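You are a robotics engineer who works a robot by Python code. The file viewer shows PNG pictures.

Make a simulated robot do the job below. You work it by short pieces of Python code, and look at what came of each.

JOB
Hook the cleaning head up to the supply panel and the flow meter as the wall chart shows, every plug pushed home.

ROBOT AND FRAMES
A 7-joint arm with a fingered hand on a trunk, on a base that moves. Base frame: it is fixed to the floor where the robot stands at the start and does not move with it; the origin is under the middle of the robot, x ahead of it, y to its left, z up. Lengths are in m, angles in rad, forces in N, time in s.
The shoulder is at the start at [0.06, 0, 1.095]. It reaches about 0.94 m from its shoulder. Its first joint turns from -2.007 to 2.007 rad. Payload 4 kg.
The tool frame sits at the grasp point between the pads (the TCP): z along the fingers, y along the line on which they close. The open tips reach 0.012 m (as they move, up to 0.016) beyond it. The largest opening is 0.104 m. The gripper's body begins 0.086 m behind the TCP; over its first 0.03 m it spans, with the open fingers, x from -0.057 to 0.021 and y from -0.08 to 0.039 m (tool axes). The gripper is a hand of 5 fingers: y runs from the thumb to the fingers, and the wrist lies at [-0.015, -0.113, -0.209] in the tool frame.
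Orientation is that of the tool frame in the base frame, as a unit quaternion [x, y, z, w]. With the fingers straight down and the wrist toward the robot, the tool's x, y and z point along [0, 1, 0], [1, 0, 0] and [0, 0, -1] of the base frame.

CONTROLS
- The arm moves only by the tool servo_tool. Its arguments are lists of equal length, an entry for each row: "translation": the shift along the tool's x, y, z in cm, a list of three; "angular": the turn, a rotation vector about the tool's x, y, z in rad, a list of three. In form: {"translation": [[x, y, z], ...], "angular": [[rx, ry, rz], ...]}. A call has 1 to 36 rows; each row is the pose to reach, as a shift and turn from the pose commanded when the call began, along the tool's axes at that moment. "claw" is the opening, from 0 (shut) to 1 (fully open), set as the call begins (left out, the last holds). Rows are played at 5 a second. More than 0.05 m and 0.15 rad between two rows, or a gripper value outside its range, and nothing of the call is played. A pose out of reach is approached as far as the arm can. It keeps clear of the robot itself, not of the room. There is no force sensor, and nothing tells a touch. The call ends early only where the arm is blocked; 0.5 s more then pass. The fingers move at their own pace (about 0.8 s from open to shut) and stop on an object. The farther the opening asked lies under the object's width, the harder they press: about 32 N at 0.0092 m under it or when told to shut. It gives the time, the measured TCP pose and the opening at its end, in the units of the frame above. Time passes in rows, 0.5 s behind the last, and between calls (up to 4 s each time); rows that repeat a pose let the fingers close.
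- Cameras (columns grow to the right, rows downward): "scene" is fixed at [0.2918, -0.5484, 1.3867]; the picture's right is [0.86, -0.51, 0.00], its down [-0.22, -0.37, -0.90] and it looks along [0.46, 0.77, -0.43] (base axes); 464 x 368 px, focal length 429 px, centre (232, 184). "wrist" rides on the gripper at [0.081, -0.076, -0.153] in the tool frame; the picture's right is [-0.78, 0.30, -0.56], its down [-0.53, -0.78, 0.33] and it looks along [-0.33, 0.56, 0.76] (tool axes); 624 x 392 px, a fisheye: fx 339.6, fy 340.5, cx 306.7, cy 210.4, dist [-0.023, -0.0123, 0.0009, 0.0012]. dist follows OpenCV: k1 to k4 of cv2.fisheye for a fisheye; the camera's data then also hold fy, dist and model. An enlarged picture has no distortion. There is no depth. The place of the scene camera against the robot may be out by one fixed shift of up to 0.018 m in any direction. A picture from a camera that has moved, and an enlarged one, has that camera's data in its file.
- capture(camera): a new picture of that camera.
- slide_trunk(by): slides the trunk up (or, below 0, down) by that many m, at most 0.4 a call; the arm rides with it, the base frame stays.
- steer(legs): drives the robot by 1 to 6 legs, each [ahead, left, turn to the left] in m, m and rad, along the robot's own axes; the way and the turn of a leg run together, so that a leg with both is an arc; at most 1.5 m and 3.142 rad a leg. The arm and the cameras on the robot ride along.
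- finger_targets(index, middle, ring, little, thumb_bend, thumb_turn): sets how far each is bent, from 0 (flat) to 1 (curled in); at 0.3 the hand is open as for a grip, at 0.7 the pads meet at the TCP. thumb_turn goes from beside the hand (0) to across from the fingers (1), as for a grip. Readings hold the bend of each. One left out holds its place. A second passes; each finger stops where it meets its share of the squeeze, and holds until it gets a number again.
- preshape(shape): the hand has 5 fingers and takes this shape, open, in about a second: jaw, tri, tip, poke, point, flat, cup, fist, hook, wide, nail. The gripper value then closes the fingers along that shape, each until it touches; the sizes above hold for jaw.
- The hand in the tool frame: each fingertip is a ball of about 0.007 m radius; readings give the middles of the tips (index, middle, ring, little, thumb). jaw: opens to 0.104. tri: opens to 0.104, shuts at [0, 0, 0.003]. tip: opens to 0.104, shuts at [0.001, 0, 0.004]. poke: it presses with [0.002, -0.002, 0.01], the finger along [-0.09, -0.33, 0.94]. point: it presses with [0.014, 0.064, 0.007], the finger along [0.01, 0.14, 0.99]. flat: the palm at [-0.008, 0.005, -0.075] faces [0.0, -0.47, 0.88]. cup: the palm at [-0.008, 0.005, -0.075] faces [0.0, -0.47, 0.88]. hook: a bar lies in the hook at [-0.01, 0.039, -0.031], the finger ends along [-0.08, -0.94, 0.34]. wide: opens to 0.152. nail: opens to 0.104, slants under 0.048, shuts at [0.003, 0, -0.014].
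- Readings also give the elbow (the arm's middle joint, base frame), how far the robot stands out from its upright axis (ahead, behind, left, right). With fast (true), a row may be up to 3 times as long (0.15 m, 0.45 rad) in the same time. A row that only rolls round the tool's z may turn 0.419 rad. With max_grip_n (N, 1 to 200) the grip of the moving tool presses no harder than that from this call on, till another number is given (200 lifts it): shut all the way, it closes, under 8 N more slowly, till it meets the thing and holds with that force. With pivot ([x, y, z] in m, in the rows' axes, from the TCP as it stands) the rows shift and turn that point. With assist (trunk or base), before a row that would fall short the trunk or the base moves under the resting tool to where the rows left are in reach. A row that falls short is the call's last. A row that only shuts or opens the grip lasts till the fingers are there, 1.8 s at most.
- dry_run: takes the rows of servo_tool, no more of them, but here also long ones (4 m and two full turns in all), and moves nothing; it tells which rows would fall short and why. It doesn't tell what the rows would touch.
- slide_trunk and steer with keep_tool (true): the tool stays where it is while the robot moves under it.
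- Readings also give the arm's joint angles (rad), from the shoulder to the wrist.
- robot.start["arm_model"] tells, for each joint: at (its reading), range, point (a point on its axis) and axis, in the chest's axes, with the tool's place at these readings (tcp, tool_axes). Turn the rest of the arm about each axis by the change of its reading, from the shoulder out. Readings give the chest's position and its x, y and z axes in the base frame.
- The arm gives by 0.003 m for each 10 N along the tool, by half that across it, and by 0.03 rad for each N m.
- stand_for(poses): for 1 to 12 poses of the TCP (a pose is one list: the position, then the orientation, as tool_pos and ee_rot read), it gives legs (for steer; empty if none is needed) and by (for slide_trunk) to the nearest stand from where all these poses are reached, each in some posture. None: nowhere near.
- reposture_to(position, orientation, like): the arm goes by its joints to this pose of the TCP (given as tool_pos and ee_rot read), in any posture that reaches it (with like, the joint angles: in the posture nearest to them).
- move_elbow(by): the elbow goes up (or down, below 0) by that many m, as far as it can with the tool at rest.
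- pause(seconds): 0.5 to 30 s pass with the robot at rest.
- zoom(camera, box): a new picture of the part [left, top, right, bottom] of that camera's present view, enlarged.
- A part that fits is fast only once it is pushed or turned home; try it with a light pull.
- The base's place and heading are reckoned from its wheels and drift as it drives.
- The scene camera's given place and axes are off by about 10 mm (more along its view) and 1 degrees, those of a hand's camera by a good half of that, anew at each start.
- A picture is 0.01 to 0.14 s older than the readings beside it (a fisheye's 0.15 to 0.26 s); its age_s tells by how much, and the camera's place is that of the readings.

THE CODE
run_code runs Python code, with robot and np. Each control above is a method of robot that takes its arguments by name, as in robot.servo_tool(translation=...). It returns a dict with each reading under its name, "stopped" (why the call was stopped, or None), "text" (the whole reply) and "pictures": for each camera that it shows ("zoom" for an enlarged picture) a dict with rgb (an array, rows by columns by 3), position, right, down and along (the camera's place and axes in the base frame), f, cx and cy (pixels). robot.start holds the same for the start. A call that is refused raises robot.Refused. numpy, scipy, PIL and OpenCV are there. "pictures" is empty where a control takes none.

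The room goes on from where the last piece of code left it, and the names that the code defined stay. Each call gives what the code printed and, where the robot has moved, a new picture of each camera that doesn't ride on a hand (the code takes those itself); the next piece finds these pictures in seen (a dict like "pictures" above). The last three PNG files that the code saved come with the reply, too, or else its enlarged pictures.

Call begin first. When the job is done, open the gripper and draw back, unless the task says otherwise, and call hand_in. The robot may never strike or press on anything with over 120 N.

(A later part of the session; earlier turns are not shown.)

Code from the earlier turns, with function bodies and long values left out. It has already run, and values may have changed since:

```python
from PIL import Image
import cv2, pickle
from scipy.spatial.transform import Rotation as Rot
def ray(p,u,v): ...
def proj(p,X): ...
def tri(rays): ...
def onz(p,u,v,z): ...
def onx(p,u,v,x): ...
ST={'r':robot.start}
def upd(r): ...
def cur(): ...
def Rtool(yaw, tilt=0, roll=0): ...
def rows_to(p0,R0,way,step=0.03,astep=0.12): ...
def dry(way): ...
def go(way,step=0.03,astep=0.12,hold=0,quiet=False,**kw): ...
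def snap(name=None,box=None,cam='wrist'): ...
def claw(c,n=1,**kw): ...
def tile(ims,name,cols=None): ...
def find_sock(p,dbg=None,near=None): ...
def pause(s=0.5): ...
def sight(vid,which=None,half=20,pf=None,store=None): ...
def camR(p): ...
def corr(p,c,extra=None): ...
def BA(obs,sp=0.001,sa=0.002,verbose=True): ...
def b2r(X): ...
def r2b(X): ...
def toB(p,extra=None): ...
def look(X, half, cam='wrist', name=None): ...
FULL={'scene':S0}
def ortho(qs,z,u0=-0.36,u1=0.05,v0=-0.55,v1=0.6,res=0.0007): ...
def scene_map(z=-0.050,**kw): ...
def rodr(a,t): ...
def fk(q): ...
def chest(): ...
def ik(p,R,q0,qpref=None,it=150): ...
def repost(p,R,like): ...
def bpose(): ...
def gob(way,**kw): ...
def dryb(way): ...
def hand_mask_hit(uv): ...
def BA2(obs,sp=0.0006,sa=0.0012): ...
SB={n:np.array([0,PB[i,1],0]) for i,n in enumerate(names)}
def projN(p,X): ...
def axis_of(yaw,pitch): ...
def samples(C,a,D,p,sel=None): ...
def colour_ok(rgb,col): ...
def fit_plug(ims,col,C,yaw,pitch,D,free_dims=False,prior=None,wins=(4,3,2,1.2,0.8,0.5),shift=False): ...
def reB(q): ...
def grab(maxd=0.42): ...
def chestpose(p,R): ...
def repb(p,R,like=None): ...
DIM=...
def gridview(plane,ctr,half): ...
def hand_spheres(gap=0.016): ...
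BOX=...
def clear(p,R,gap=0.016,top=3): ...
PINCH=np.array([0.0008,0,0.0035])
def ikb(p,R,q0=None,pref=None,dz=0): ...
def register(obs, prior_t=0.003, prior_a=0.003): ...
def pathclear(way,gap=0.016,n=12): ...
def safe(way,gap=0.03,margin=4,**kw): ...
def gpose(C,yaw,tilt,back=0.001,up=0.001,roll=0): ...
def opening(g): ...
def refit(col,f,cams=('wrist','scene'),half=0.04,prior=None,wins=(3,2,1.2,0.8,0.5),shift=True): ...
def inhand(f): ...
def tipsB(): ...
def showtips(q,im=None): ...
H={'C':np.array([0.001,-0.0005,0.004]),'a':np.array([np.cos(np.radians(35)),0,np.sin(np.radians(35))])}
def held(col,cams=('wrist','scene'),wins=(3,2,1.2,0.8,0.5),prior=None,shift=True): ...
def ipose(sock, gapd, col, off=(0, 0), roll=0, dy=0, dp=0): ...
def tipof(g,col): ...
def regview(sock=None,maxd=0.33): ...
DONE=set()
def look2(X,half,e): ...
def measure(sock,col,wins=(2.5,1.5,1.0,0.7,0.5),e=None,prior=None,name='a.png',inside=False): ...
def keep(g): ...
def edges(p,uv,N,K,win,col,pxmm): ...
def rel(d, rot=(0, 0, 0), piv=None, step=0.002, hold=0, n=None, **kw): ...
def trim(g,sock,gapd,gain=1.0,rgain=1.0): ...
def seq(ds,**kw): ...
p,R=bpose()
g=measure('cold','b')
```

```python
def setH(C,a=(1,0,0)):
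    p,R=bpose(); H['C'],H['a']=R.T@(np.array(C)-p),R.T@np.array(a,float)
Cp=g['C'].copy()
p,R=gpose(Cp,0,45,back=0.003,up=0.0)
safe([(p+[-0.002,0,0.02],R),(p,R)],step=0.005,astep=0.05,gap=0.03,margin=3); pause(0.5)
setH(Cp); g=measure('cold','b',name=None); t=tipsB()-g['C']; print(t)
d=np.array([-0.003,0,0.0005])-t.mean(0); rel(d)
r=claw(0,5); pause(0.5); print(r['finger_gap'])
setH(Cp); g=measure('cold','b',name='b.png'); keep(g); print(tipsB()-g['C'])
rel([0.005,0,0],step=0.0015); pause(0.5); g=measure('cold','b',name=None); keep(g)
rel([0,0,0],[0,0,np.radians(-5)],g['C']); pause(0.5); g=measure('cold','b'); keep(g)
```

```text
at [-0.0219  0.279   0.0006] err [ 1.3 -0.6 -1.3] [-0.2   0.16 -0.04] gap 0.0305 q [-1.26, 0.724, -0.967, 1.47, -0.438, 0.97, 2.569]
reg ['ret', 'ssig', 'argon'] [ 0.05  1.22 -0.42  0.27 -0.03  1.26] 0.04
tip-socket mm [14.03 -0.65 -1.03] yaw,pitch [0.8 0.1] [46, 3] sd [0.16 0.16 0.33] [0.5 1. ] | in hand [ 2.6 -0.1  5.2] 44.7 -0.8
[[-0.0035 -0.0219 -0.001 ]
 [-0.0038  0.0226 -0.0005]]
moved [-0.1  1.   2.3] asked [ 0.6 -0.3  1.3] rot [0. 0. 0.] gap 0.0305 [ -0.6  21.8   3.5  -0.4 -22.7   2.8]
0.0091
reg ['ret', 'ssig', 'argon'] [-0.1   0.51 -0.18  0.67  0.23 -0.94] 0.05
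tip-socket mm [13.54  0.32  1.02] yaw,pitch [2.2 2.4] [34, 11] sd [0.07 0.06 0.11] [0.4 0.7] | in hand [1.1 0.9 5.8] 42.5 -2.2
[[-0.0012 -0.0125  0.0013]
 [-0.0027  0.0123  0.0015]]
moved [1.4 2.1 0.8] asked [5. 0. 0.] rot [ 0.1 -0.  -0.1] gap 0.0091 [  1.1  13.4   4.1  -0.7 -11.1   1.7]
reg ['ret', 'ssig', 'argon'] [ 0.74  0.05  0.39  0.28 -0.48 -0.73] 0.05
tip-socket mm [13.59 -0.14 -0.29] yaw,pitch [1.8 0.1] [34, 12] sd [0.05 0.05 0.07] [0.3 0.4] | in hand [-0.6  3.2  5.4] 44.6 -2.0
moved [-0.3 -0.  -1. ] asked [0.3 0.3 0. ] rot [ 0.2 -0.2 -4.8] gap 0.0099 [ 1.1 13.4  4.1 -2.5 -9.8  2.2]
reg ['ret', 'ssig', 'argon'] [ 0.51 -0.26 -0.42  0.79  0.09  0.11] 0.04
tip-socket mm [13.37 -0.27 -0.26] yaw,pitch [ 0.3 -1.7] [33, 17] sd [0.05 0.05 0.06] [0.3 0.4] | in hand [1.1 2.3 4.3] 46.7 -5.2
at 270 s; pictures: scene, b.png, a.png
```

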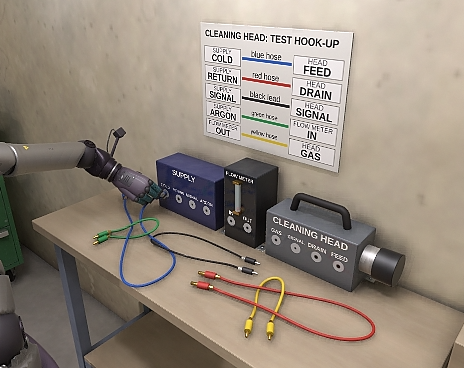

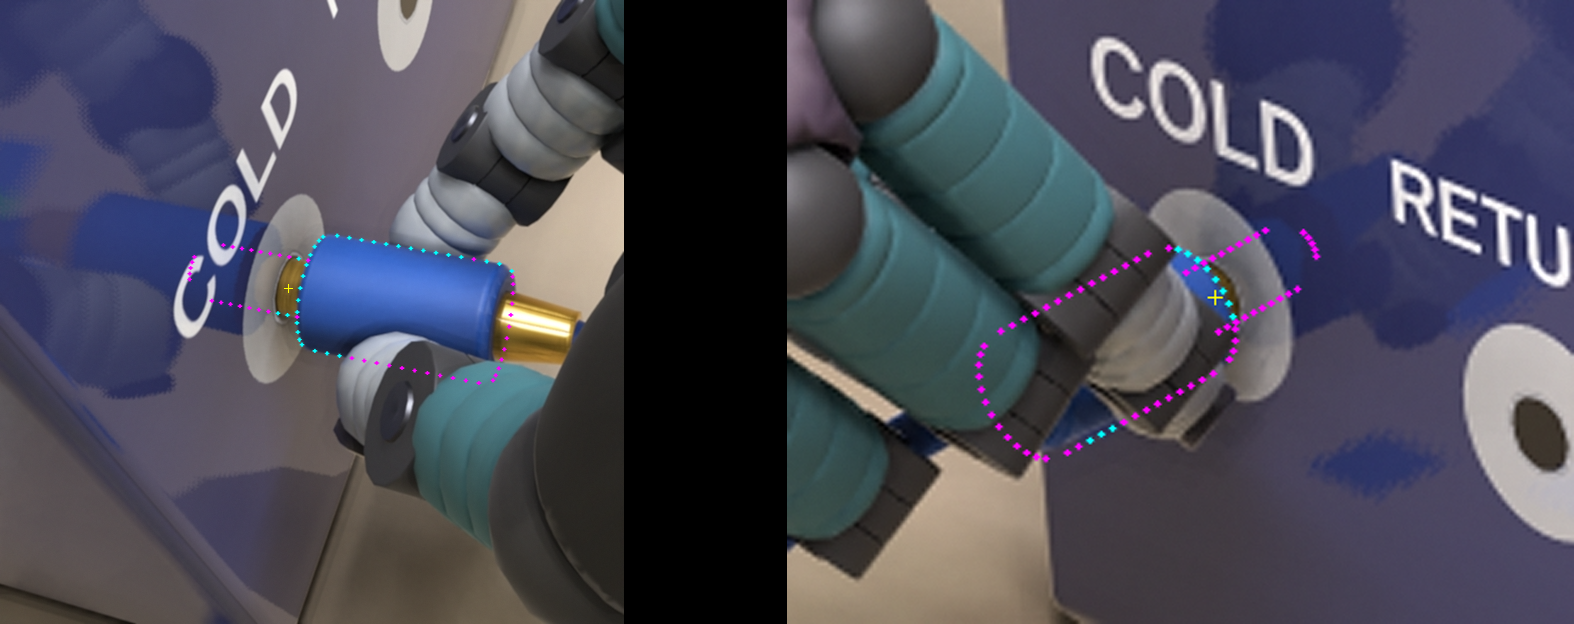

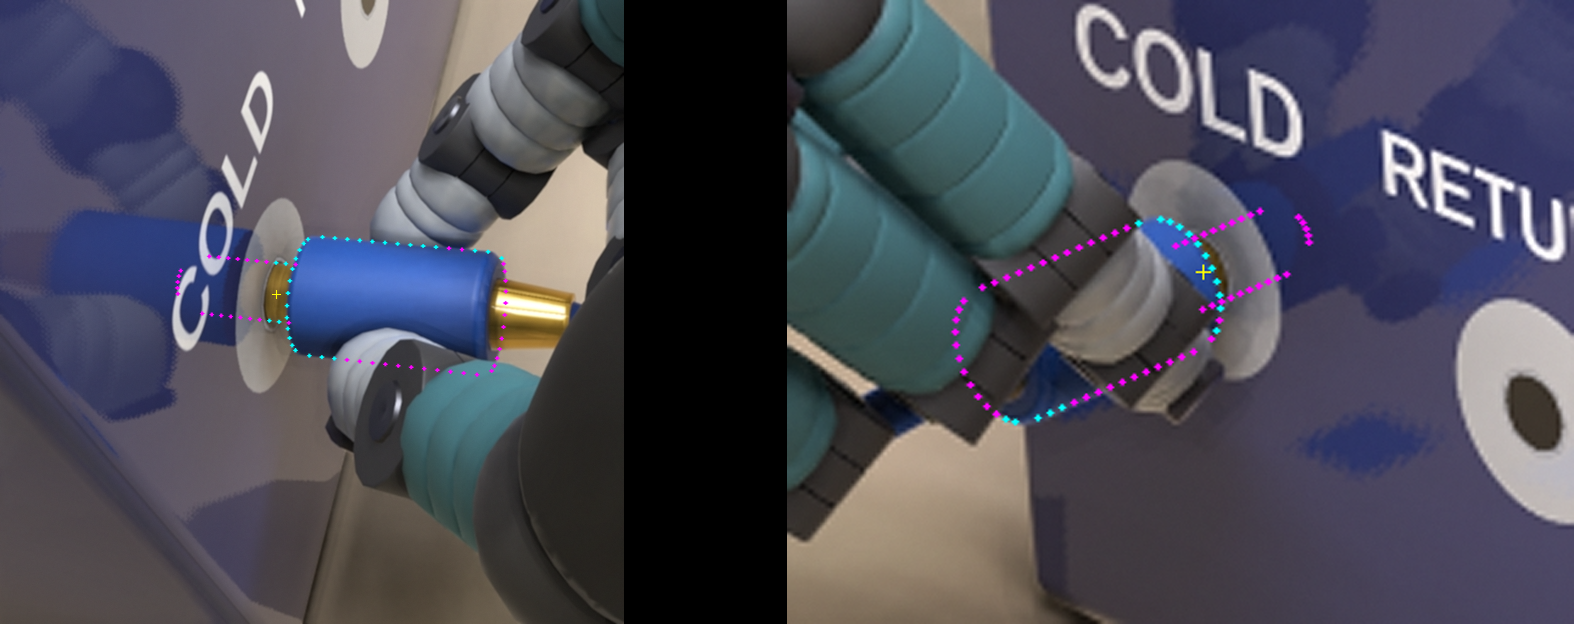

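```python
for i in range(2):
    rel([0.003,0,0],step=0.001); pause(0.5); g=measure('cold','b'); keep(g)
    if g['tip'][0]>0.0168: break
```

```text
moved [ 0.7 -0.3  1. ] asked [3. 0. 0.] rot [ 0.1  0.3 -0. ] gap 0.0099 [-0.2 12.8  4.2 -1.  -8.9  1.6]
reg ['ret', 'ssig', 'argon'] [ 0.99 -0.32 -0.1   0.85 -0.21 -0.34] 0.05
tip-socket mm [14.27  0.47  1.06] yaw,pitch [2.4 2. ] [32, 14] sd [0.06 0.05 0.07] [0.3 0.5] | in hand [-0.   2.3  5.5] 42.7 -7.3
moved [3.4 0.2 0.8] asked [3. 0. 0.] rot [0. 0. 0.] gap 0.0099 [  1.   12.7   3.5  -0.5 -10.1   1.7]
reg ['ret', 'ssig', 'argon'] [-0.38 -0.21 -0.5   0.22  0.48  0.29] 0.04
tip-socket mm [18.46  0.64  1.29] yaw,pitch [1.6 2.7] [28, 19] sd [0.06 0.05 0.07] [0.3 0.4] | in hand [-0.1  1.9  6.6] 42.0 -6.5
at 273 s; pictures: scene, a.png
```

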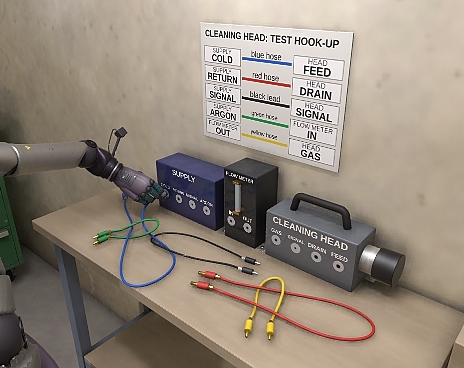

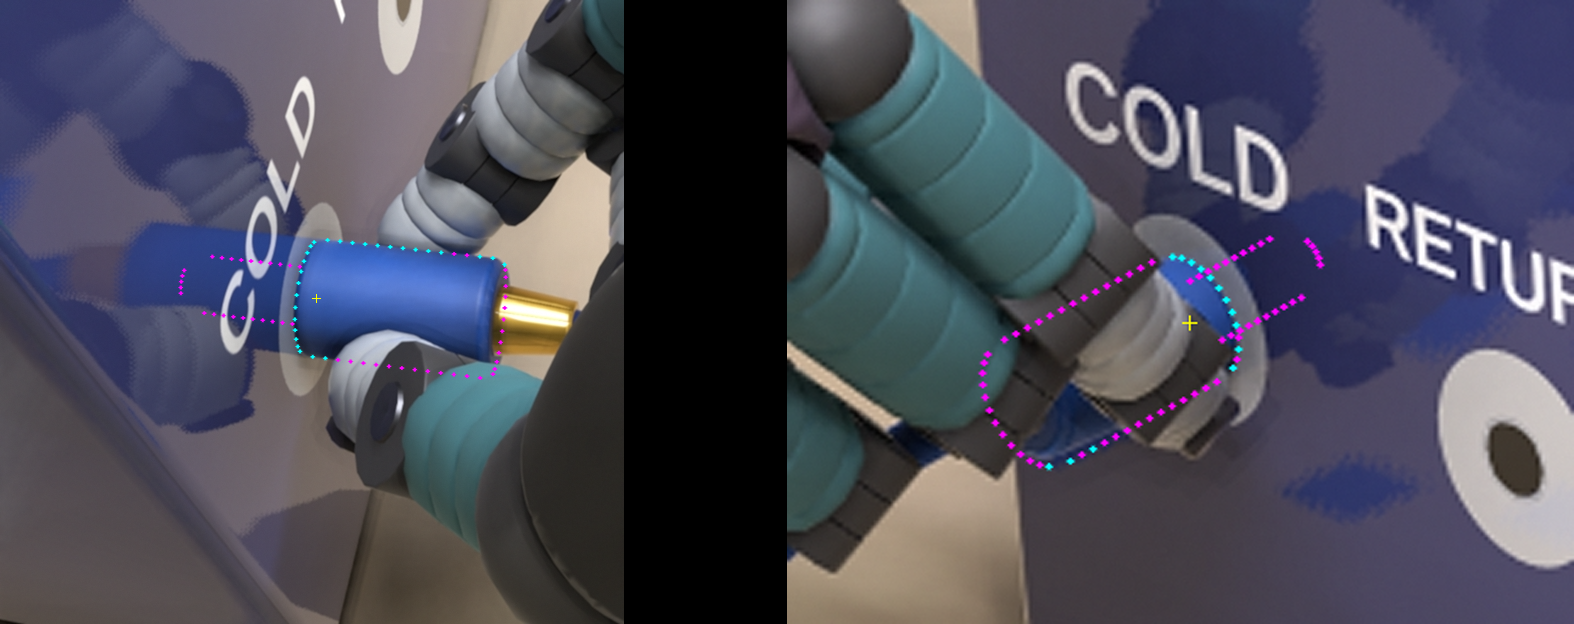

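```python
rel([-0.008,0,0],step=0.002); pause(0.5); g=measure('cold','b',name=None); keep(g)
r=claw(opening(0.030),4)
rel([-0.008,0,0.035],step=0.006); pause(0.5)
setH([-0.0125,SB['cold'][1],0]); g=measure('cold','b'); DONE.add('cold')
safe((np.array([-0.10,0.38,0.16]),Rtool(45,30)))
Image.fromarray(scene_map()).save('b.png')
```

```text
moved [-0.3 -0.7 -1.8] asked [-8.  0.  0.] rot [-0.1 -0.1  0.5] gap 0.0098 [  0.3  12.7   4.1   0.2 -11.1   1.9]
reg ['ret', 'ssig', 'argon'] [-0.47  0.7  -0.17  0.53  0.37 -1.72] 0.07
tip-socket mm [18.25  0.43  1.23] yaw,pitch [0.7 2.6] [27, 18] sd [0.06 0.05 0.07] [0.4 0.4] | in hand [1.3 1.  5.6] 42.5 -5.1
moved [-8.7 -0.4 34.5] asked [-8.  0. 35.] rot [0. 0. 0.] gap 0.0324 [  0.   21.9   4.5  -0.2 -23.3   2.9]
reg ['ret', 'ssig', 'argon'] [-0.7   0.52 -0.76  0.98  0.94 -0.75] 0.04
tip-socket mm [18.09 -0.14  0.15] yaw,pitch [-0.3 -0.2] [30, 37] sd [0.04 0.03 0.04] [0.3 0.3] | in hand [-16.6  -1.4  36.5] 45.3 -4.6
at [-0.1001  0.3814  0.1601] err [-0.1  1.4  0.1] [-0.13 -0.43 -0.15] gap 0.0324 q [-1.354, 0.26, -0.794, 1.346, -0.443, 1.061, 1.703]
at 281 s; pictures: scene, a.png, b.png
```

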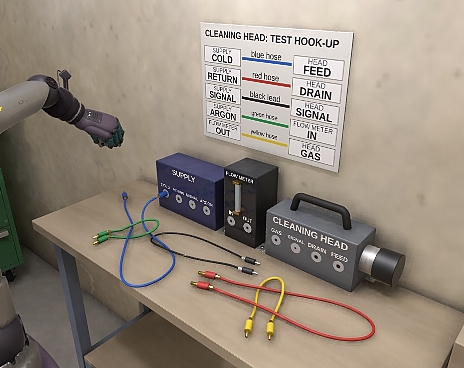

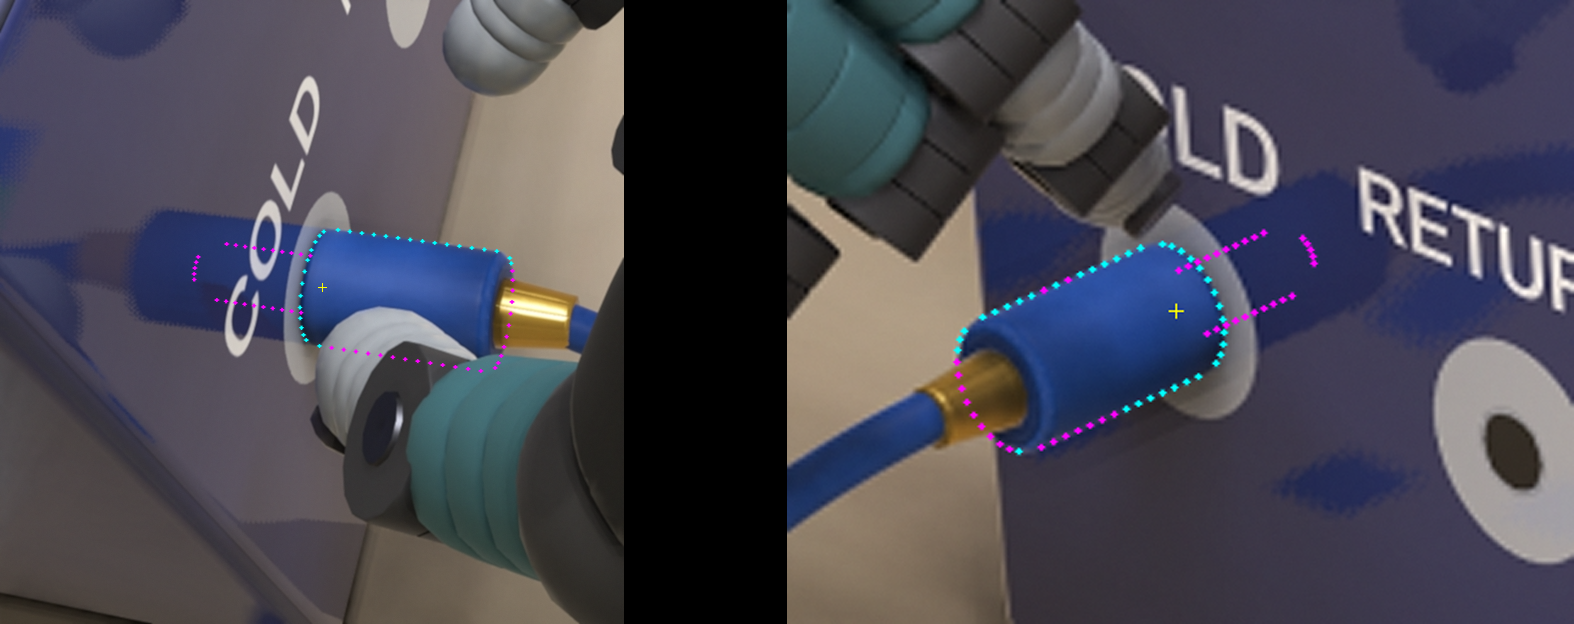

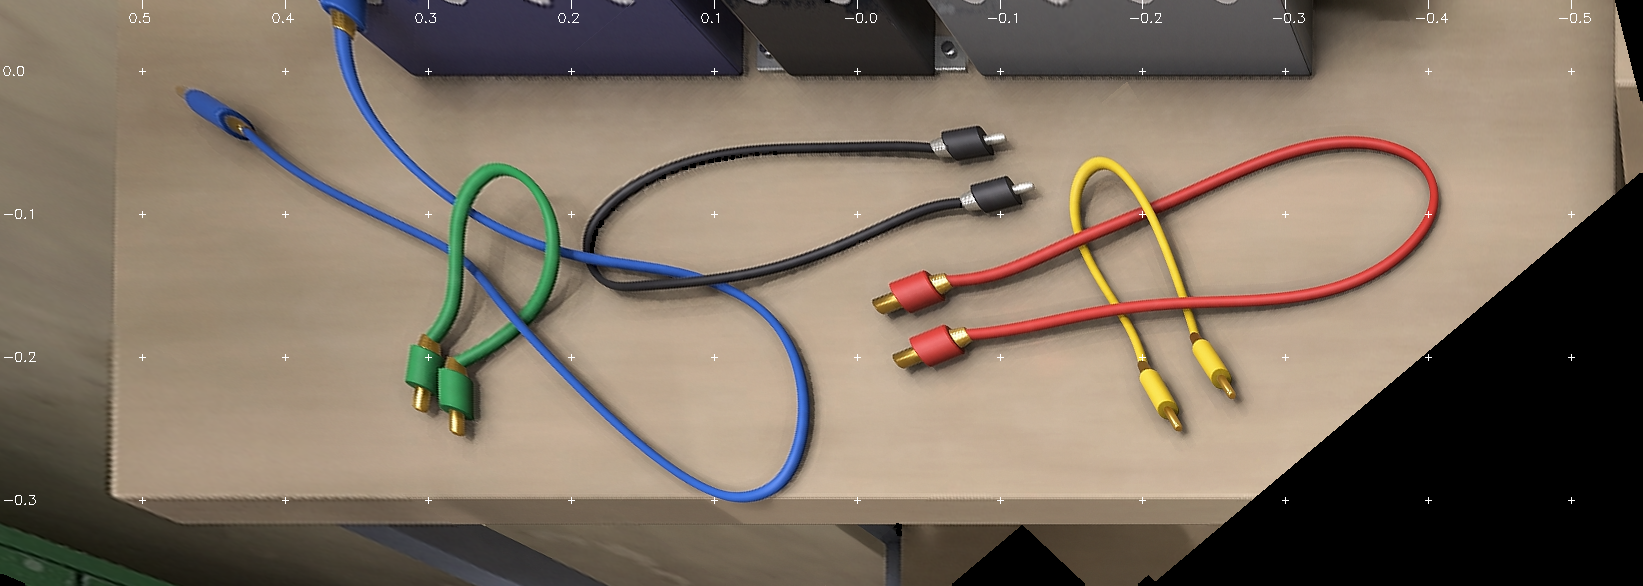

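```python
ZT=-0.055
def armclear(q):
    cp,cR=chest(); _,_,pts,_=fk(q); Pn=np.array([r2b(cR@x+cp) for x in pts]); out=[]
    for nm,a,b,rad in (('upper',Pn[1],Pn[3],0.06),('fore',Pn[3],Pn[5],0.055)):
        X=a+np.linspace(0,1,12)[:,None]*(b-a)
        for bn,(lo,hi) in BOX.items():
            d=np.maximum(np.array(lo)-X,X-np.array(hi)); out.append((round(float((np.linalg.norm(np.maximum(d,0),axis=1)-rad).min())*1000),bn,nm))
    return min(out)
def track(way,n=8,q=None,verbose=True):
    q=np.array(ST['r']['joint angles']) if q is None else q; p0,R0=bpose()
    for p,R in way:
        rv=Rot.from_matrix(R0.T@R).as_rotvec()
        for s in np.linspace(0,1,n+1)[1:]:
            q,e,m=ikb(p0+(np.array(p)-p0)*s,R0@Rot.from_rotvec(rv*s).as_matrix(),q,q.copy())
        if verbose: print(np.round(q,2),round(e,4),armclear(q))
        p0,R0=np.array(p),R
    return q
def locate(col,xy,yaw,cams=('scene',),half=0.04,wins=(5,3,2,1.2,0.8,0.5),z=None):
    C=np.r_[xy,ZT+DIM[col][0]+0.001 if z is None else z]
    return refit(col,dict(C=C,yaw=np.radians(yaw),pitch=0.0),cams,half,prior=[0.01,0.01,0.0005 if len(cams)==1 else 0.002,0.3,0.02 if len(cams)==1 else 0.1],wins=wins,shift=len(cams)>1)
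def gposeR(C,yaw,tilt,**kw): return gpose(C,yaw+180,-tilt,**kw)
k2=locate('k',[-0.088,-0.097],283); k1=locate('k',[-0.053,-0.079],279); tile([k2['ov'][0],k1['ov'][0]],'a.png')
for tl in (0,20,35):
    A=gposeR(k2['C'],np.degrees(k2['yaw']),tl,back=0); B=gposeR([-0.08,-0.10,-0.047],20,tl,back=0)
    way=[(A[0]+[0,0,0.15],A[1]),A,(B[0]+[0,0,0.02],B[1])]
    print(tl,clear(*A,0.03,4),clear(*B,0.03,4)); track(way); print(dryb(way))
```

```text
plug [-0.0892 -0.0995 -0.0471] yaw,pitch [283.7   0.6] [45] sd [0.53 0.44 0.49] shift [-0. -0.]
plug [-0.0533 -0.0795 -0.0472] yaw,pitch [275.9   2.6] [47] sd [0.56 0.45 0.49] shift [-0. -0.]
0 [(0.2, 'table', 'index'), (1.2, 'table', 'thumb'), (29.7, 'table', 'mid'), (35.7, 'table', 'ring')] [(0.3, 'table', 'index'), (1.3, 'table', 'thumb'), (19.2, 'head', 'little'), (19.6, 'handle', 'wrist')]
[-0.09  0.41 -0.94  1.27  0.9   1.3  -1.11] 0.0001 (211, 'table', 'upper')
[-0.06  0.51 -0.84  1.6   1.08  1.01 -1.42] 0.0 (161, 'fm', 'fore')
[ 0.39  0.94 -0.31  0.67  0.67  2.01 -2.39] 0.0238 (29, 'handle', 'fore')
every row is in reach
20 [(-0.1, 'table', 'index'), (1.4, 'table', 'thumb'), (31.9, 'table', 'mid'), (43.7, 'table', 'ring')] [(0.1, 'table', 'index'), (1.5, 'table', 'thumb'), (32.0, 'table', 'mid'), (43.8, 'table', 'ring')]
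[-0.36  0.24 -0.96  1.47  0.54  0.88 -1.08] 0.0001 (214, 'fm', 'fore')
[-0.2   0.34 -0.76  1.78  0.88  0.54 -1.45] 0.0 (153, 'tube', 'fore')
[ 0.39  0.77 -0.41  1.    0.86  1.86 -2.73] 0.0 (82, 'handle', 'fore')
every row is in reach
35 [(-0.2, 'table', 'index'), (1.6, 'table', 'thumb'), (30.9, 'table', 'mid'), (45.7, 'tube', 'index')] [(-0.1, 'table', 'index'), (1.7, 'table', 'thumb'), (31.1, 'table', 'mid'), (46.3, 'table', 'ring')]
[-0.58  0.13 -0.98  1.62  0.12  0.59 -0.88] 0.0002 (211, 'fm', 'fore')
[-0.22  0.27 -0.62  1.91  0.49  0.17 -1.21] 0.0001 (136, 'table', 'fore')
[ 0.56  0.68 -0.17  1.18  0.88  1.69 -2.93] 0.0 (113, 'head', 'fore')
every row is in reach
at 281 s; pictures: scene, a.png
```

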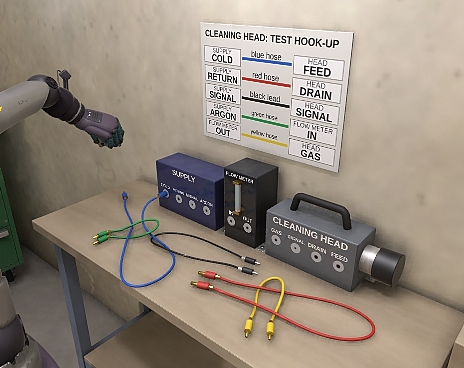

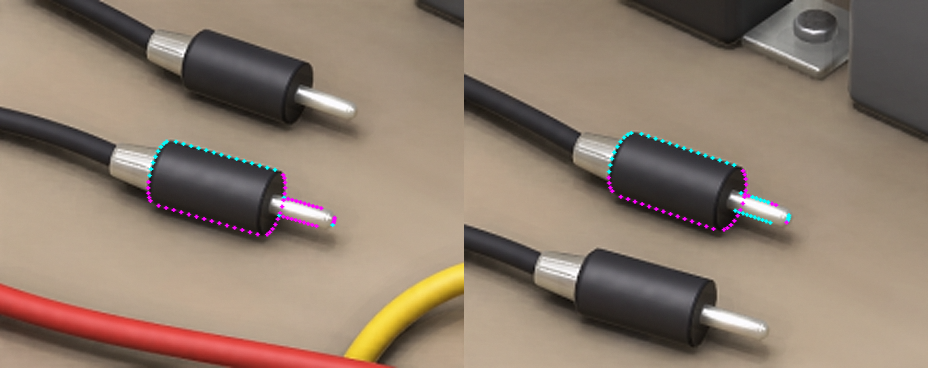

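```python
DIM['k']=[0.0069,0.026,0.0018,0.012]
claw(opening(0.030),2)
A=gposeR(k2['C'],np.degrees(k2['yaw']),20,back=0)
safe([(np.array([-0.15,0.1,0.16]),Rtool(80,0)),(A[0]+[0,0,0.15],A[1]),(A[0]+[0,0,0.02],A[1])],step=0.025); pause(0.6)
FULL['wrist']=snap(); q=look(k2['C'],0.04)
f=fit_plug([q]+k2['ims'],'k',k2['C'],k2['yaw'],0,DIM['k'],free_dims=True,wins=(3,2,1.2,0.8,0.5),shift=True); print(f['C'],np.degrees(f['yaw']),f['D'],f['n'])
tile([showtips(q,f['ov'][0]),FULL['wrist']['rgb']],'a.png')
```

```text
at [-0.0895 -0.0983 -0.0217] err [-0.2  0.8  0.9] [0.11 0.52 0.16] gap 0.0324 q [0.056, 0.258, -0.44, 1.747, 0.581, 0.525, -1.218]
[-0.0913 -0.0994 -0.0457] 287.56040346942547 [0.0064 0.0237 0.0009 0.0146] [29, 50]
at 290 s; pictures: scene, a.png
```

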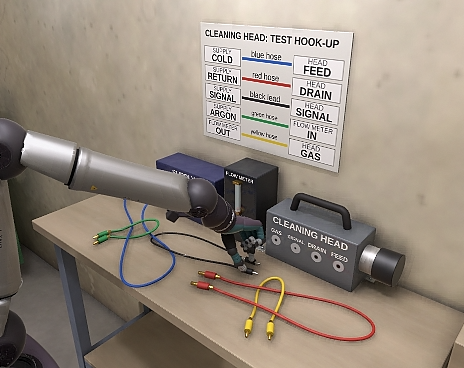

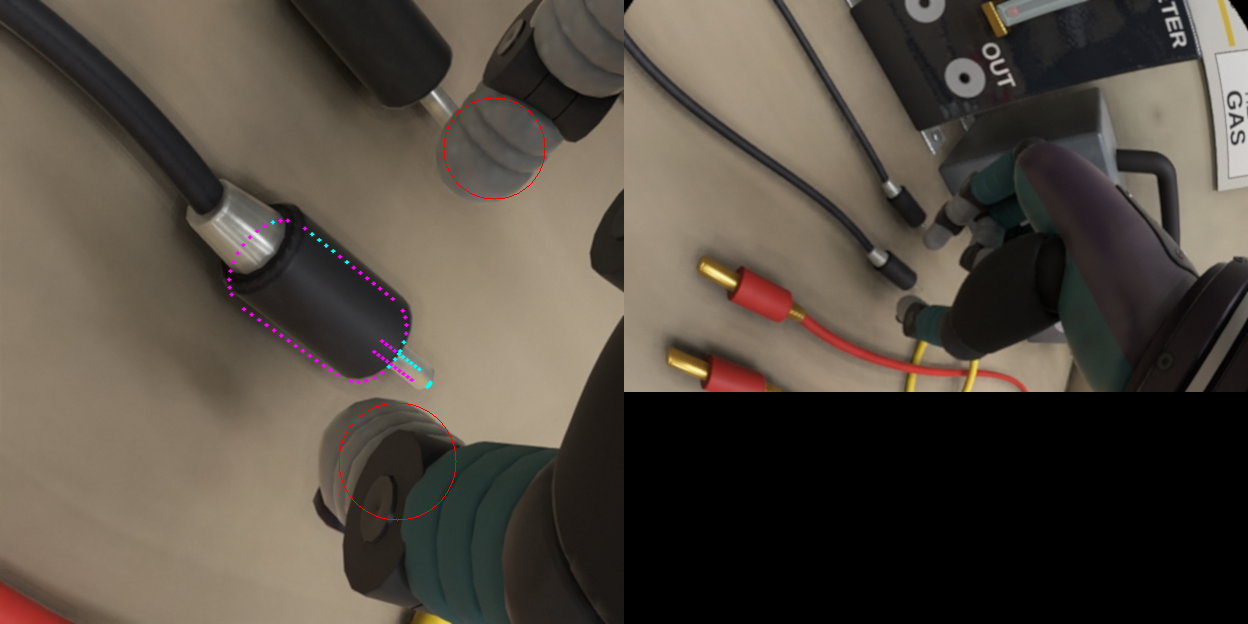

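```python
im=q['rgb']
for nm,(x,y) in {'body':(320,295),'bodyedge':(270,320),'bodyedge2':(350,255),'shadow':(250,315),'shadow2':(235,300),'table':(150,450),'pin':(415,370),'pinedge':(405,375),'cone':(235,220)}.items(): print(nm,im[y-1:y+2,x-1:x+2].reshape(-1,3).mean(0).round())
im=k2['ims'][0]['rgb']
for nm,(x,y) in {'body':(220,180),'bodyedge':(210,215),'front':(272,205),'shadow':(210,230),'table':(100,220),'pin':(305,212),'pinedge':(305,219)}.items(): print(nm,im[y-1:y+2,x-1:x+2].reshape(-1,3).mean(0).round())
def ratio(im):
    s=cv2.GaussianBlur(im,(0,0),1.0).astype(np.float32); return np.clip(((s[...,2]+2)/(s[...,0]+2)-0.6)*500,0,255).astype(np.uint8)[...,None].repeat(3,2)
tile([ratio(q['rgb']),ratio(k2['ims'][0]['rgb'])],'a.png')
```

```text
body [56. 54. 57.]
bodyedge [60. 54. 46.]
bodyedge2 [56. 50. 44.]
shadow [46. 41. 35.]
shadow2 [42. 36. 30.]
table [136. 121. 102.]
pin [160. 152. 135.]
pinedge [166. 154. 130.]
cone [172. 172. 168.]
body [114. 112. 117.]
bodyedge [35. 31. 27.]
front [133. 130. 126.]
shadow [90. 82. 74.]
table [181. 162. 141.]
pin [252. 251. 252.]
pinedge [171. 156. 136.]
at 290 s; pictures: a.png
```

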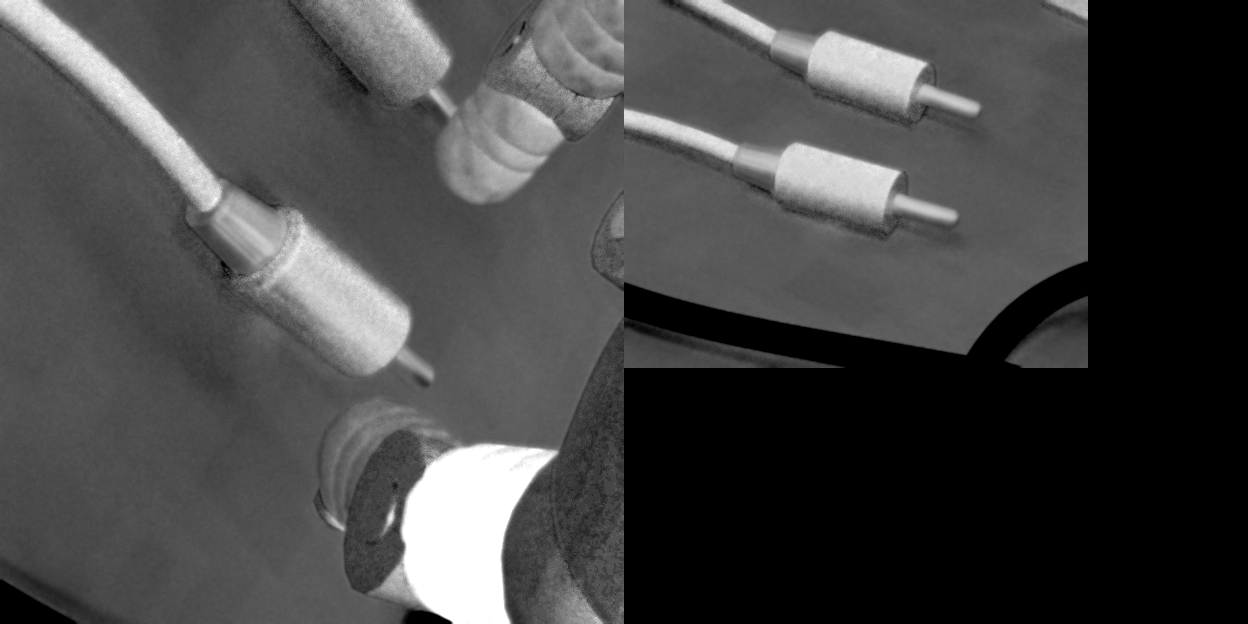

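```python
_co=colour_ok
def colour_ok(rgb,col):
    if col=='k':
        r,g,b=rgb[...,0]+1.,rgb[...,1]+1.,rgb[...,2]+1.; return (r<95)&(b>0.76*r)&(b<1.25*r)
    return _co(rgb,col)
q['nopin']=True; k2['ims'][0]['nopin']=True
f=fit_plug([q]+k2['ims'],'k',k2['C'],k2['yaw'],0,DIM['k'],free_dims=True,wins=(3,2,1.2,0.8,0.5),shift=True); print(f['C'],np.degrees(f['yaw']),f['D'],f['n'],f['shift'])
tile([f['ov'][0],cv2.resize(f['ov'][1],(787,624),interpolation=cv2.INTER_CUBIC)],'a.png')
```

```text
[-0.0885 -0.0994 -0.0483] 284.4554449030865 [0.0068 0.0275 0.0018 0.012 ] [36, 26] [ 0.0006 -0.0003 -0.0003  0.0006]
at 290 s; pictures: a.png
```

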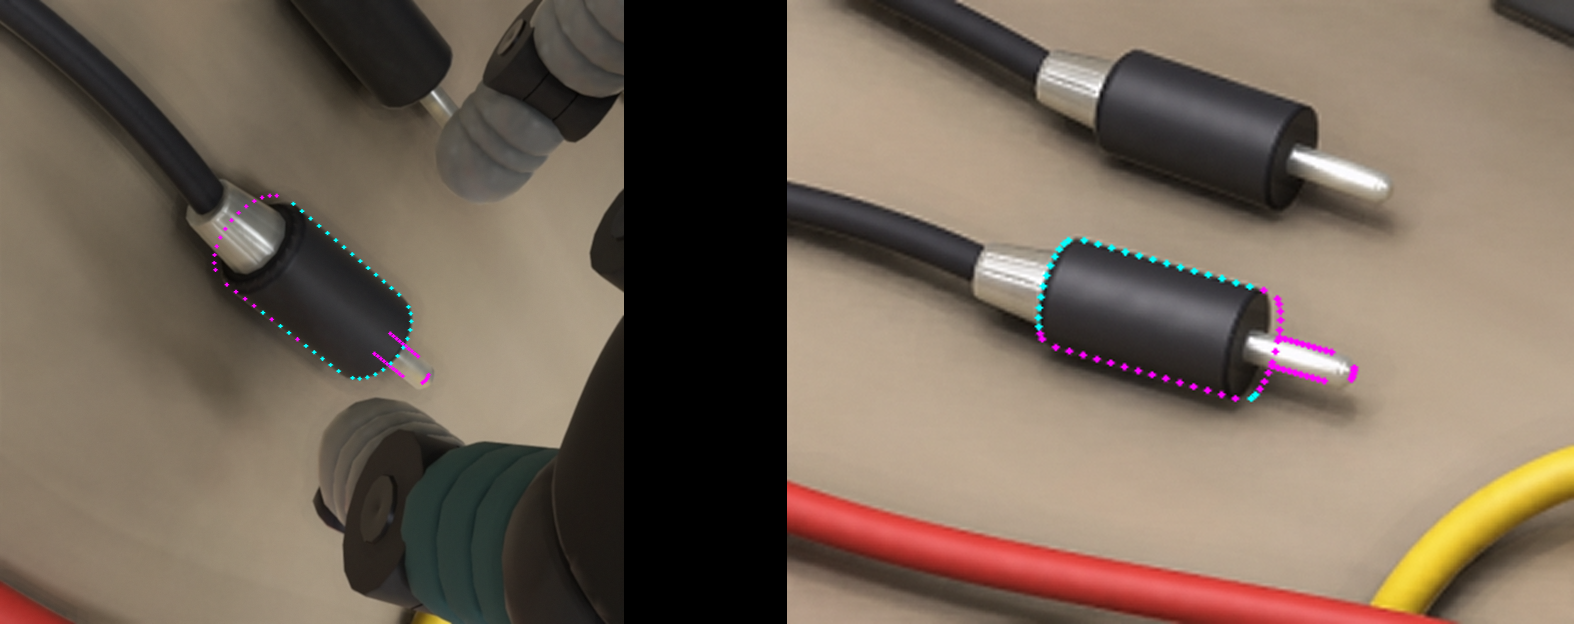

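```python
DIM['k']=[0.0069,0.026,0.0019,0.0137]
def tipsinfo(r=None):
    r=r or ST['r']; return 'gap %.4f tips %s'%(r['finger_gap'],np.round(np.array(r['fingertips'])[[0,4]].ravel()*1000,1))
def grip_at(xy,yawh,tilt,zp=-0.046,lift=0.02,roll=0):
    R=Rtool(yawh,tilt,roll); p=np.r_[xy,zp]-R@PINCH
    gob((p+[0,0,0.007],R),step=0.008); pause(0.5)
    p1,_=bpose(); d=p-p1
    if np.linalg.norm(d[:2])>0.0012: rel([d[0],d[1],0])
    rel([0,0,-0.007+0.5*(d[2]+0.007)],step=0.0035)
    r=claw(0,4); print('closed',tipsinfo(),bpose()[0])
    if lift:
        rel([0,0,lift],step=0.005); pause(0.5); print('lifted',tipsinfo())
grip_at([-0.0887,-0.0987],104,-20)
FULL['wrist']=snap(); p,R=bpose(); q=look(p,0.04); q2=look(p,0.06,'scene'); tile([showtips(q),cv2.resize(q2['rgb'],(787,624),interpolation=cv2.INTER_CUBIC)],'a.png')
```

```text
at [-0.0891 -0.099  -0.0363] err [-0.3 -0.7 -0.8] [ 0.02 -0.05 -0.17] gap 0.0324 q [0.086, 0.271, -0.408, 1.778, 0.639, 0.478, -1.281]
moved [ 0.5  1.3 -4. ] asked [ 0.   0.  -6.6] rot [-0.2 -0.2  0. ] gap 0.0292 [ -0.5  19.8   3.8   0.3 -21.3   1.5]
closed gap 0.0135 tips [ 0.8  9.8  1.7 -1.1 -9.3  0.7] [-0.0899 -0.097  -0.0406]
moved [ 1.5 -1.3 18. ] asked [ 0.  0. 20.] rot [ 0.   0.1 -0.1] gap 0.0018 [ 0.2  8.7  4.2 -0.7 -6.4  2.8]
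lifted gap 0.0000 tips [ 1.8  4.8  4.  -1.7 -1.9  1.9]
at 295 s; pictures: scene, a.png
```

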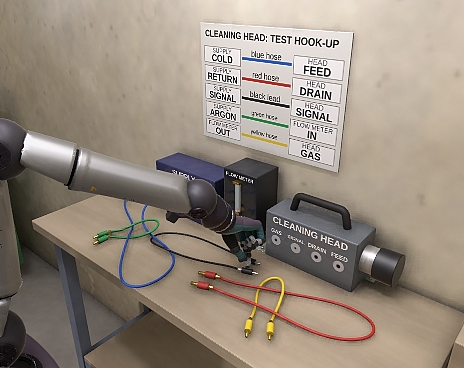

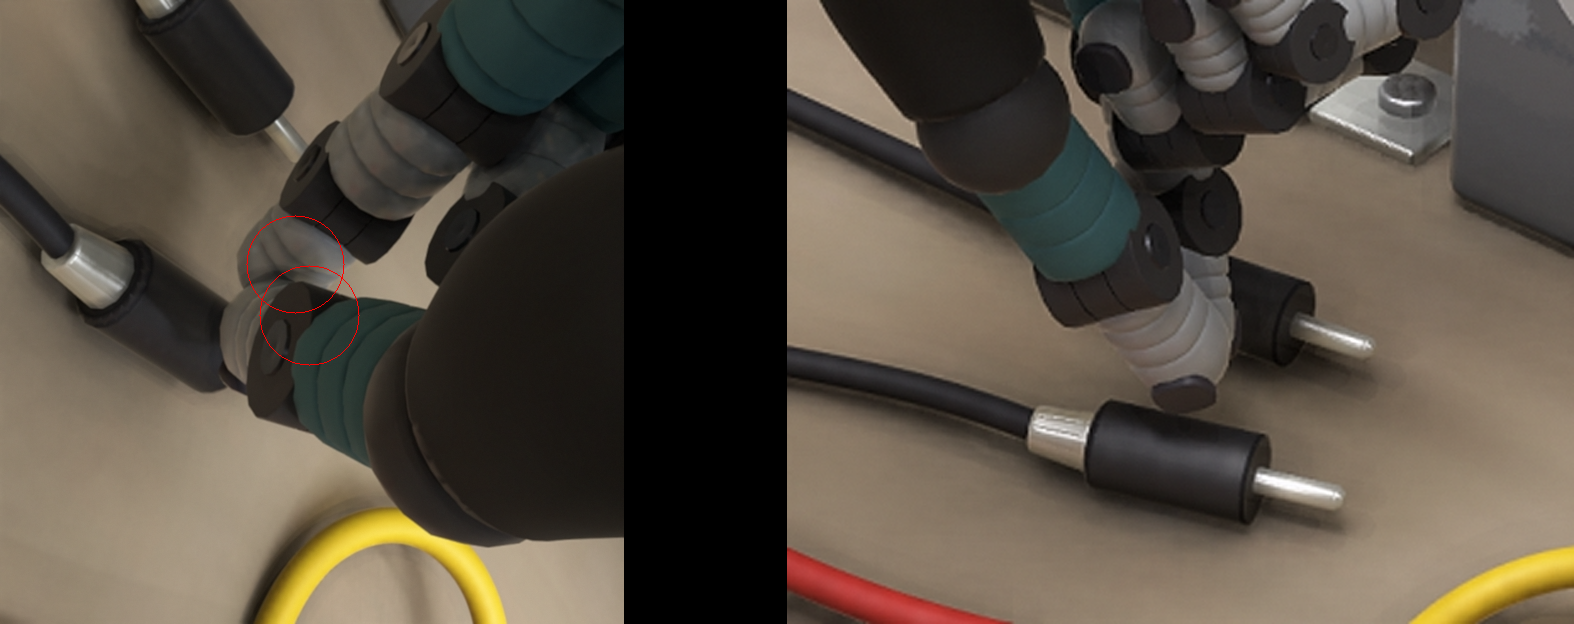

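```python
claw(opening(0.026),3); pause(0.5)
def locate2(col,xy,yaw,cams=('wrist','scene'),half=0.04,wins=(4,3,2,1.2,0.8,0.5),z=None,name='a.png',zsd=0.001):
    C=np.r_[xy,ZT+DIM[col][0]+0.0005 if z is None else z]; FULL['wrist']=snap()
    ims=[look(C,half*(1 if c=='wrist' else 1.25),c) for c in cams]
    for q in ims: q['nopin']=(col=='k')
    f=fit_plug(ims,col,C,np.radians(yaw),0,DIM[col],prior=[0.01,0.01,zsd if len(cams)>1 else zsd*0.1,0.3,0.05 if len(cams)>1 else 0.005],wins=wins,shift=len(cams)>1); f['ims']=ims
    print('plug',f['C'],np.round(np.degrees([f['yaw'],f['pitch']]),1),f['n'],np.round(f['shift']*1000,1))
    if name: tile([o if o.shape[0]>400 else cv2.resize(o,(787,624),interpolation=cv2.INTER_CUBIC) for o in f['ov']],name)
    return f
f=locate2('k',[-0.090,-0.098],284,name='b.png')
R=Rtool(np.degrees(f['yaw'])+180,-20); p=np.r_[f['C'][:2],-0.046]-R@PINCH
gob((p+[0,0,0.008],R),step=0.008); pause(0.5); print(tipsinfo())
for i in range(3):
    rel([0,0,-0.003],step=0.003)
r=claw(0,5,max_grip_n=6); print(tipsinfo(),bpose()[0]); pause(0.5); print(tipsinfo(),bpose()[0])
def view(X=None,name='a.png',half=0.04):
    FULL['wrist']=snap(); p,R=bpose(); X=p+R@PINCH if X is None else X
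    q=look(X,half); q2=look(X,half*1.2,'scene'); tile([showtips(q),cv2.resize(showtips(q2),(787,624),interpolation=cv2.INTER_CUBIC)],name)
view()
```

```text
plug [-0.0902 -0.0995 -0.0485] [290.5  -1.6] [37, 11] [ 0.4 -0.4  0.2  0.5]
at [-0.0899 -0.0993 -0.0349] err [ 0.4 -0.2 -0.4] [-0.25  0.12 -0.19] gap 0.0253 q [0.173, 0.272, -0.344, 1.763, 0.724, 0.548, -1.471]
gap 0.0253 tips [ -0.1  19.9   3.6  -0.1 -21.4   3.4]
moved [ 0.5  0.7 -1.2] asked [ 0.  0. -3.] rot [0. 0. 0.] gap 0.0253 [ -0.1  19.9   3.6  -0.1 -21.4   3.4]
moved [-0.5 -0.8 -3.7] asked [ 0.  0. -3.] rot [0. 0. 0.] gap 0.0253 [ -0.1  19.9   3.6  -0.1 -21.4   3.4]
moved [-1.2  0.2 -1.4] asked [ 0.  0. -3.] rot [ 0.  -0.2  0. ] gap 0.0258 [ -0.1  19.9   3.6  -0.1 -21.4   3.4]
gap 0.0103 tips [  0.4  10.9   4.1   0.9 -12.9   2.1] [-0.0913 -0.099  -0.0413]
gap 0.0100 tips [  0.4  10.9   4.1   0.9 -12.9   2.1] [-0.0914 -0.099  -0.0413]
at 303 s; pictures: scene, b.png, a.png
```

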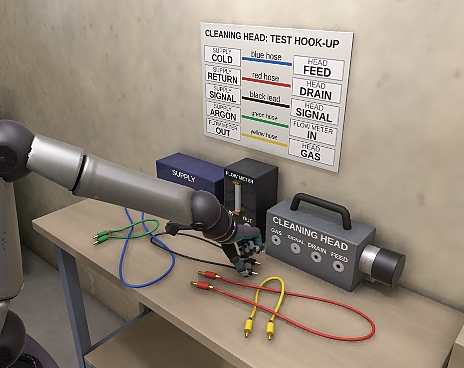

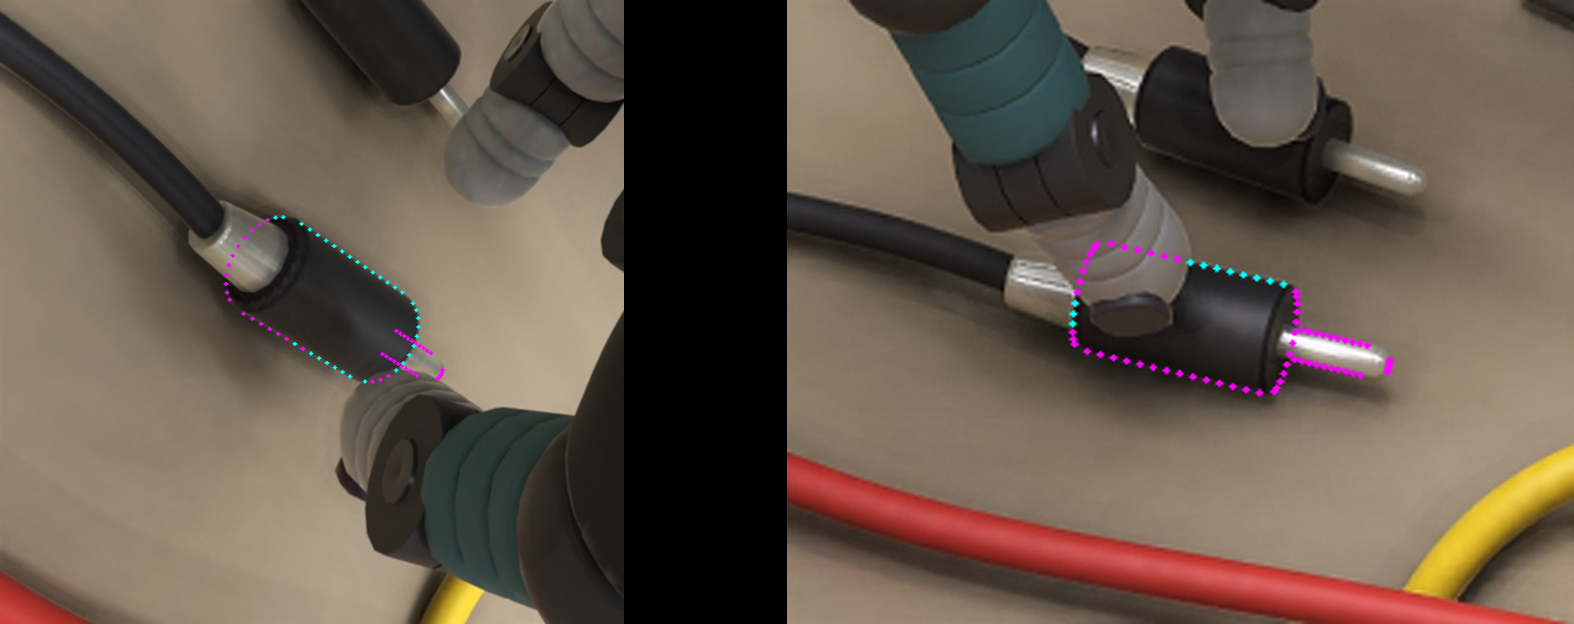

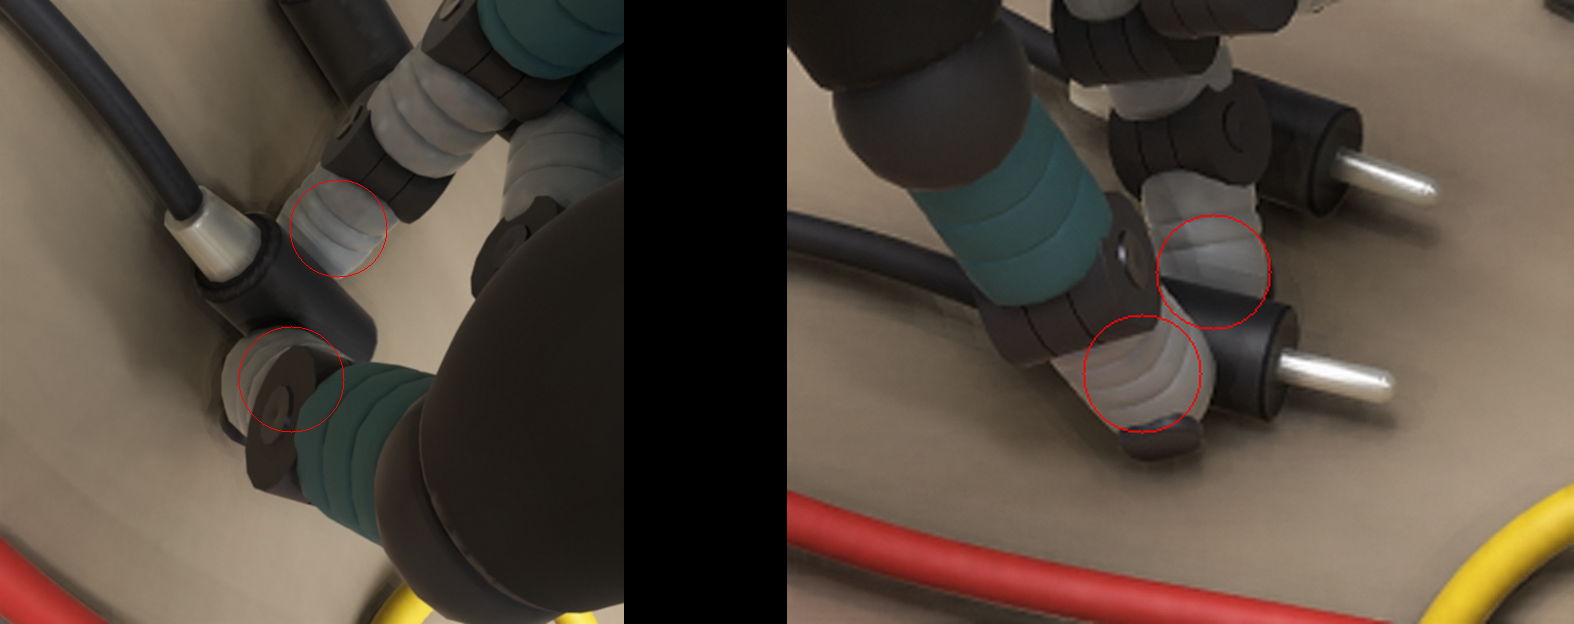

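```python
rel([0,0,0.022],step=0.006); pause(0.8); print(tipsinfo()); view()
```

```text
moved [ 1.3  0.6 20.5] asked [ 0.  0. 22.] rot [-0.   0.3  0. ] gap 0.0107 [  0.7  11.7   4.   -0.2 -13.7   3.2]
gap 0.0107 tips [  0.7  11.7   4.   -0.2 -13.7   3.2]
at 305 s; pictures: scene, a.png
```

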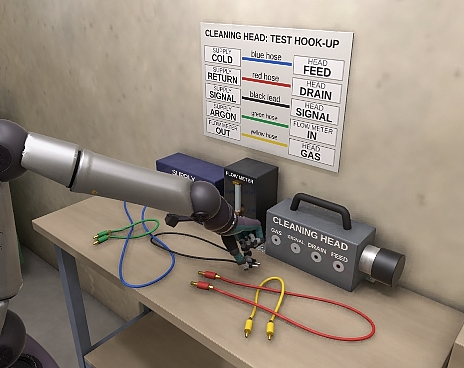

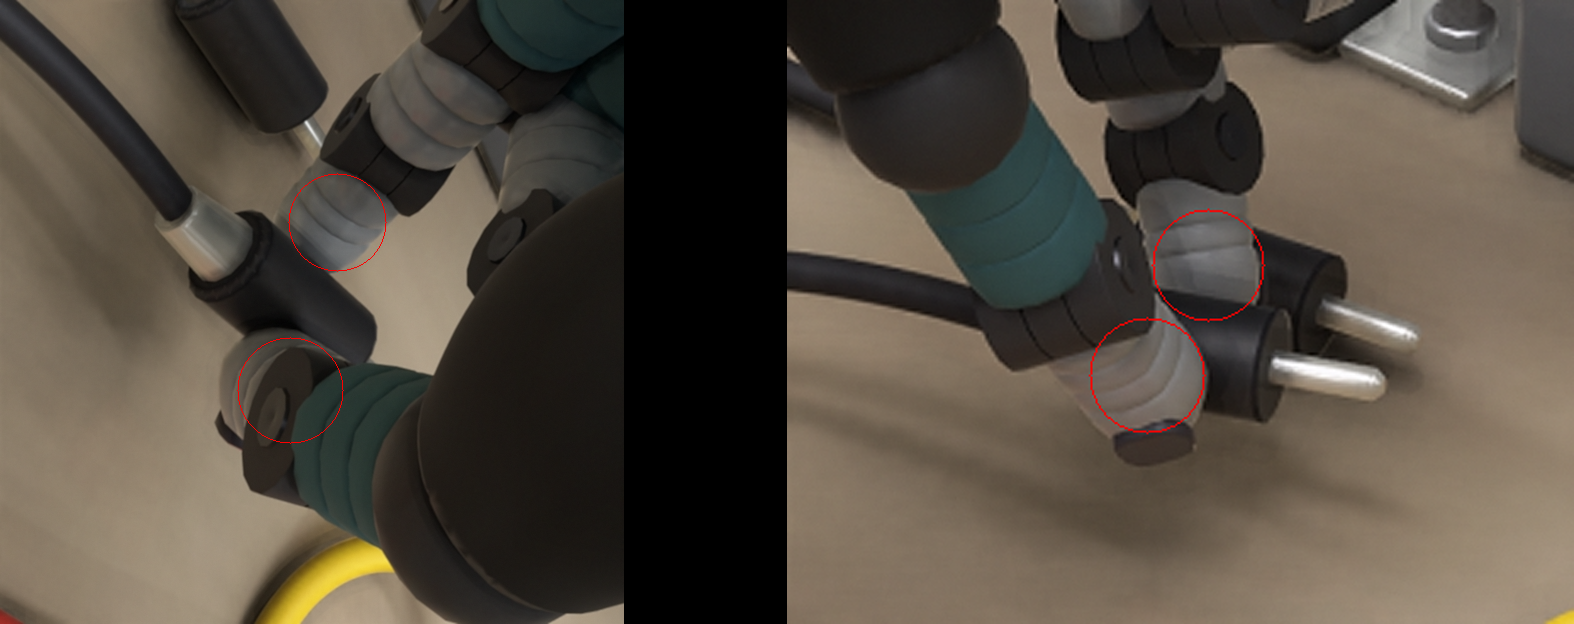

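```python
def ppose(X,yawh,tilt,roll=0):
    R=Rtool(yawh,tilt,roll); return np.array(X,float)-R@PINCH,R
way=[ppose([-0.095,-0.075,-0.012],130,-20),ppose([-0.105,-0.04,-0.012],165,-20),ppose([-0.112,-0.015,-0.02],195,-20)]
track(way); print(dryb(way),pathclear(way))
safe(way,step=0.01,astep=0.08); pause(0.5); print(tipsinfo()); view()
```

```text
[ 0.28  0.25 -0.27  1.7   0.81  0.82 -1.8 ] 0.0 (175, 'fm', 'fore')
[ 0.39  0.36 -0.19  1.56  0.83  1.26 -2.27] 0.0 (158, 'fm', 'fore')
[ 0.42  0.49 -0.11  1.38  0.72  1.57 -2.59] 0.0 (113, 'fm', 'fore')
every row is in reach (23.0, 'table', 'index')
at [-0.115  -0.0163 -0.0169] err [-2.6 -1.2 -0.4] [-0.04  0.17  0.04] gap 0.0107 q [0.417, 0.492, -0.113, 1.386, 0.717, 1.578, -2.592]
gap 0.0107 tips [  0.7  11.7   4.   -0.2 -13.7   3.2]
at 310 s; pictures: scene, a.png
```

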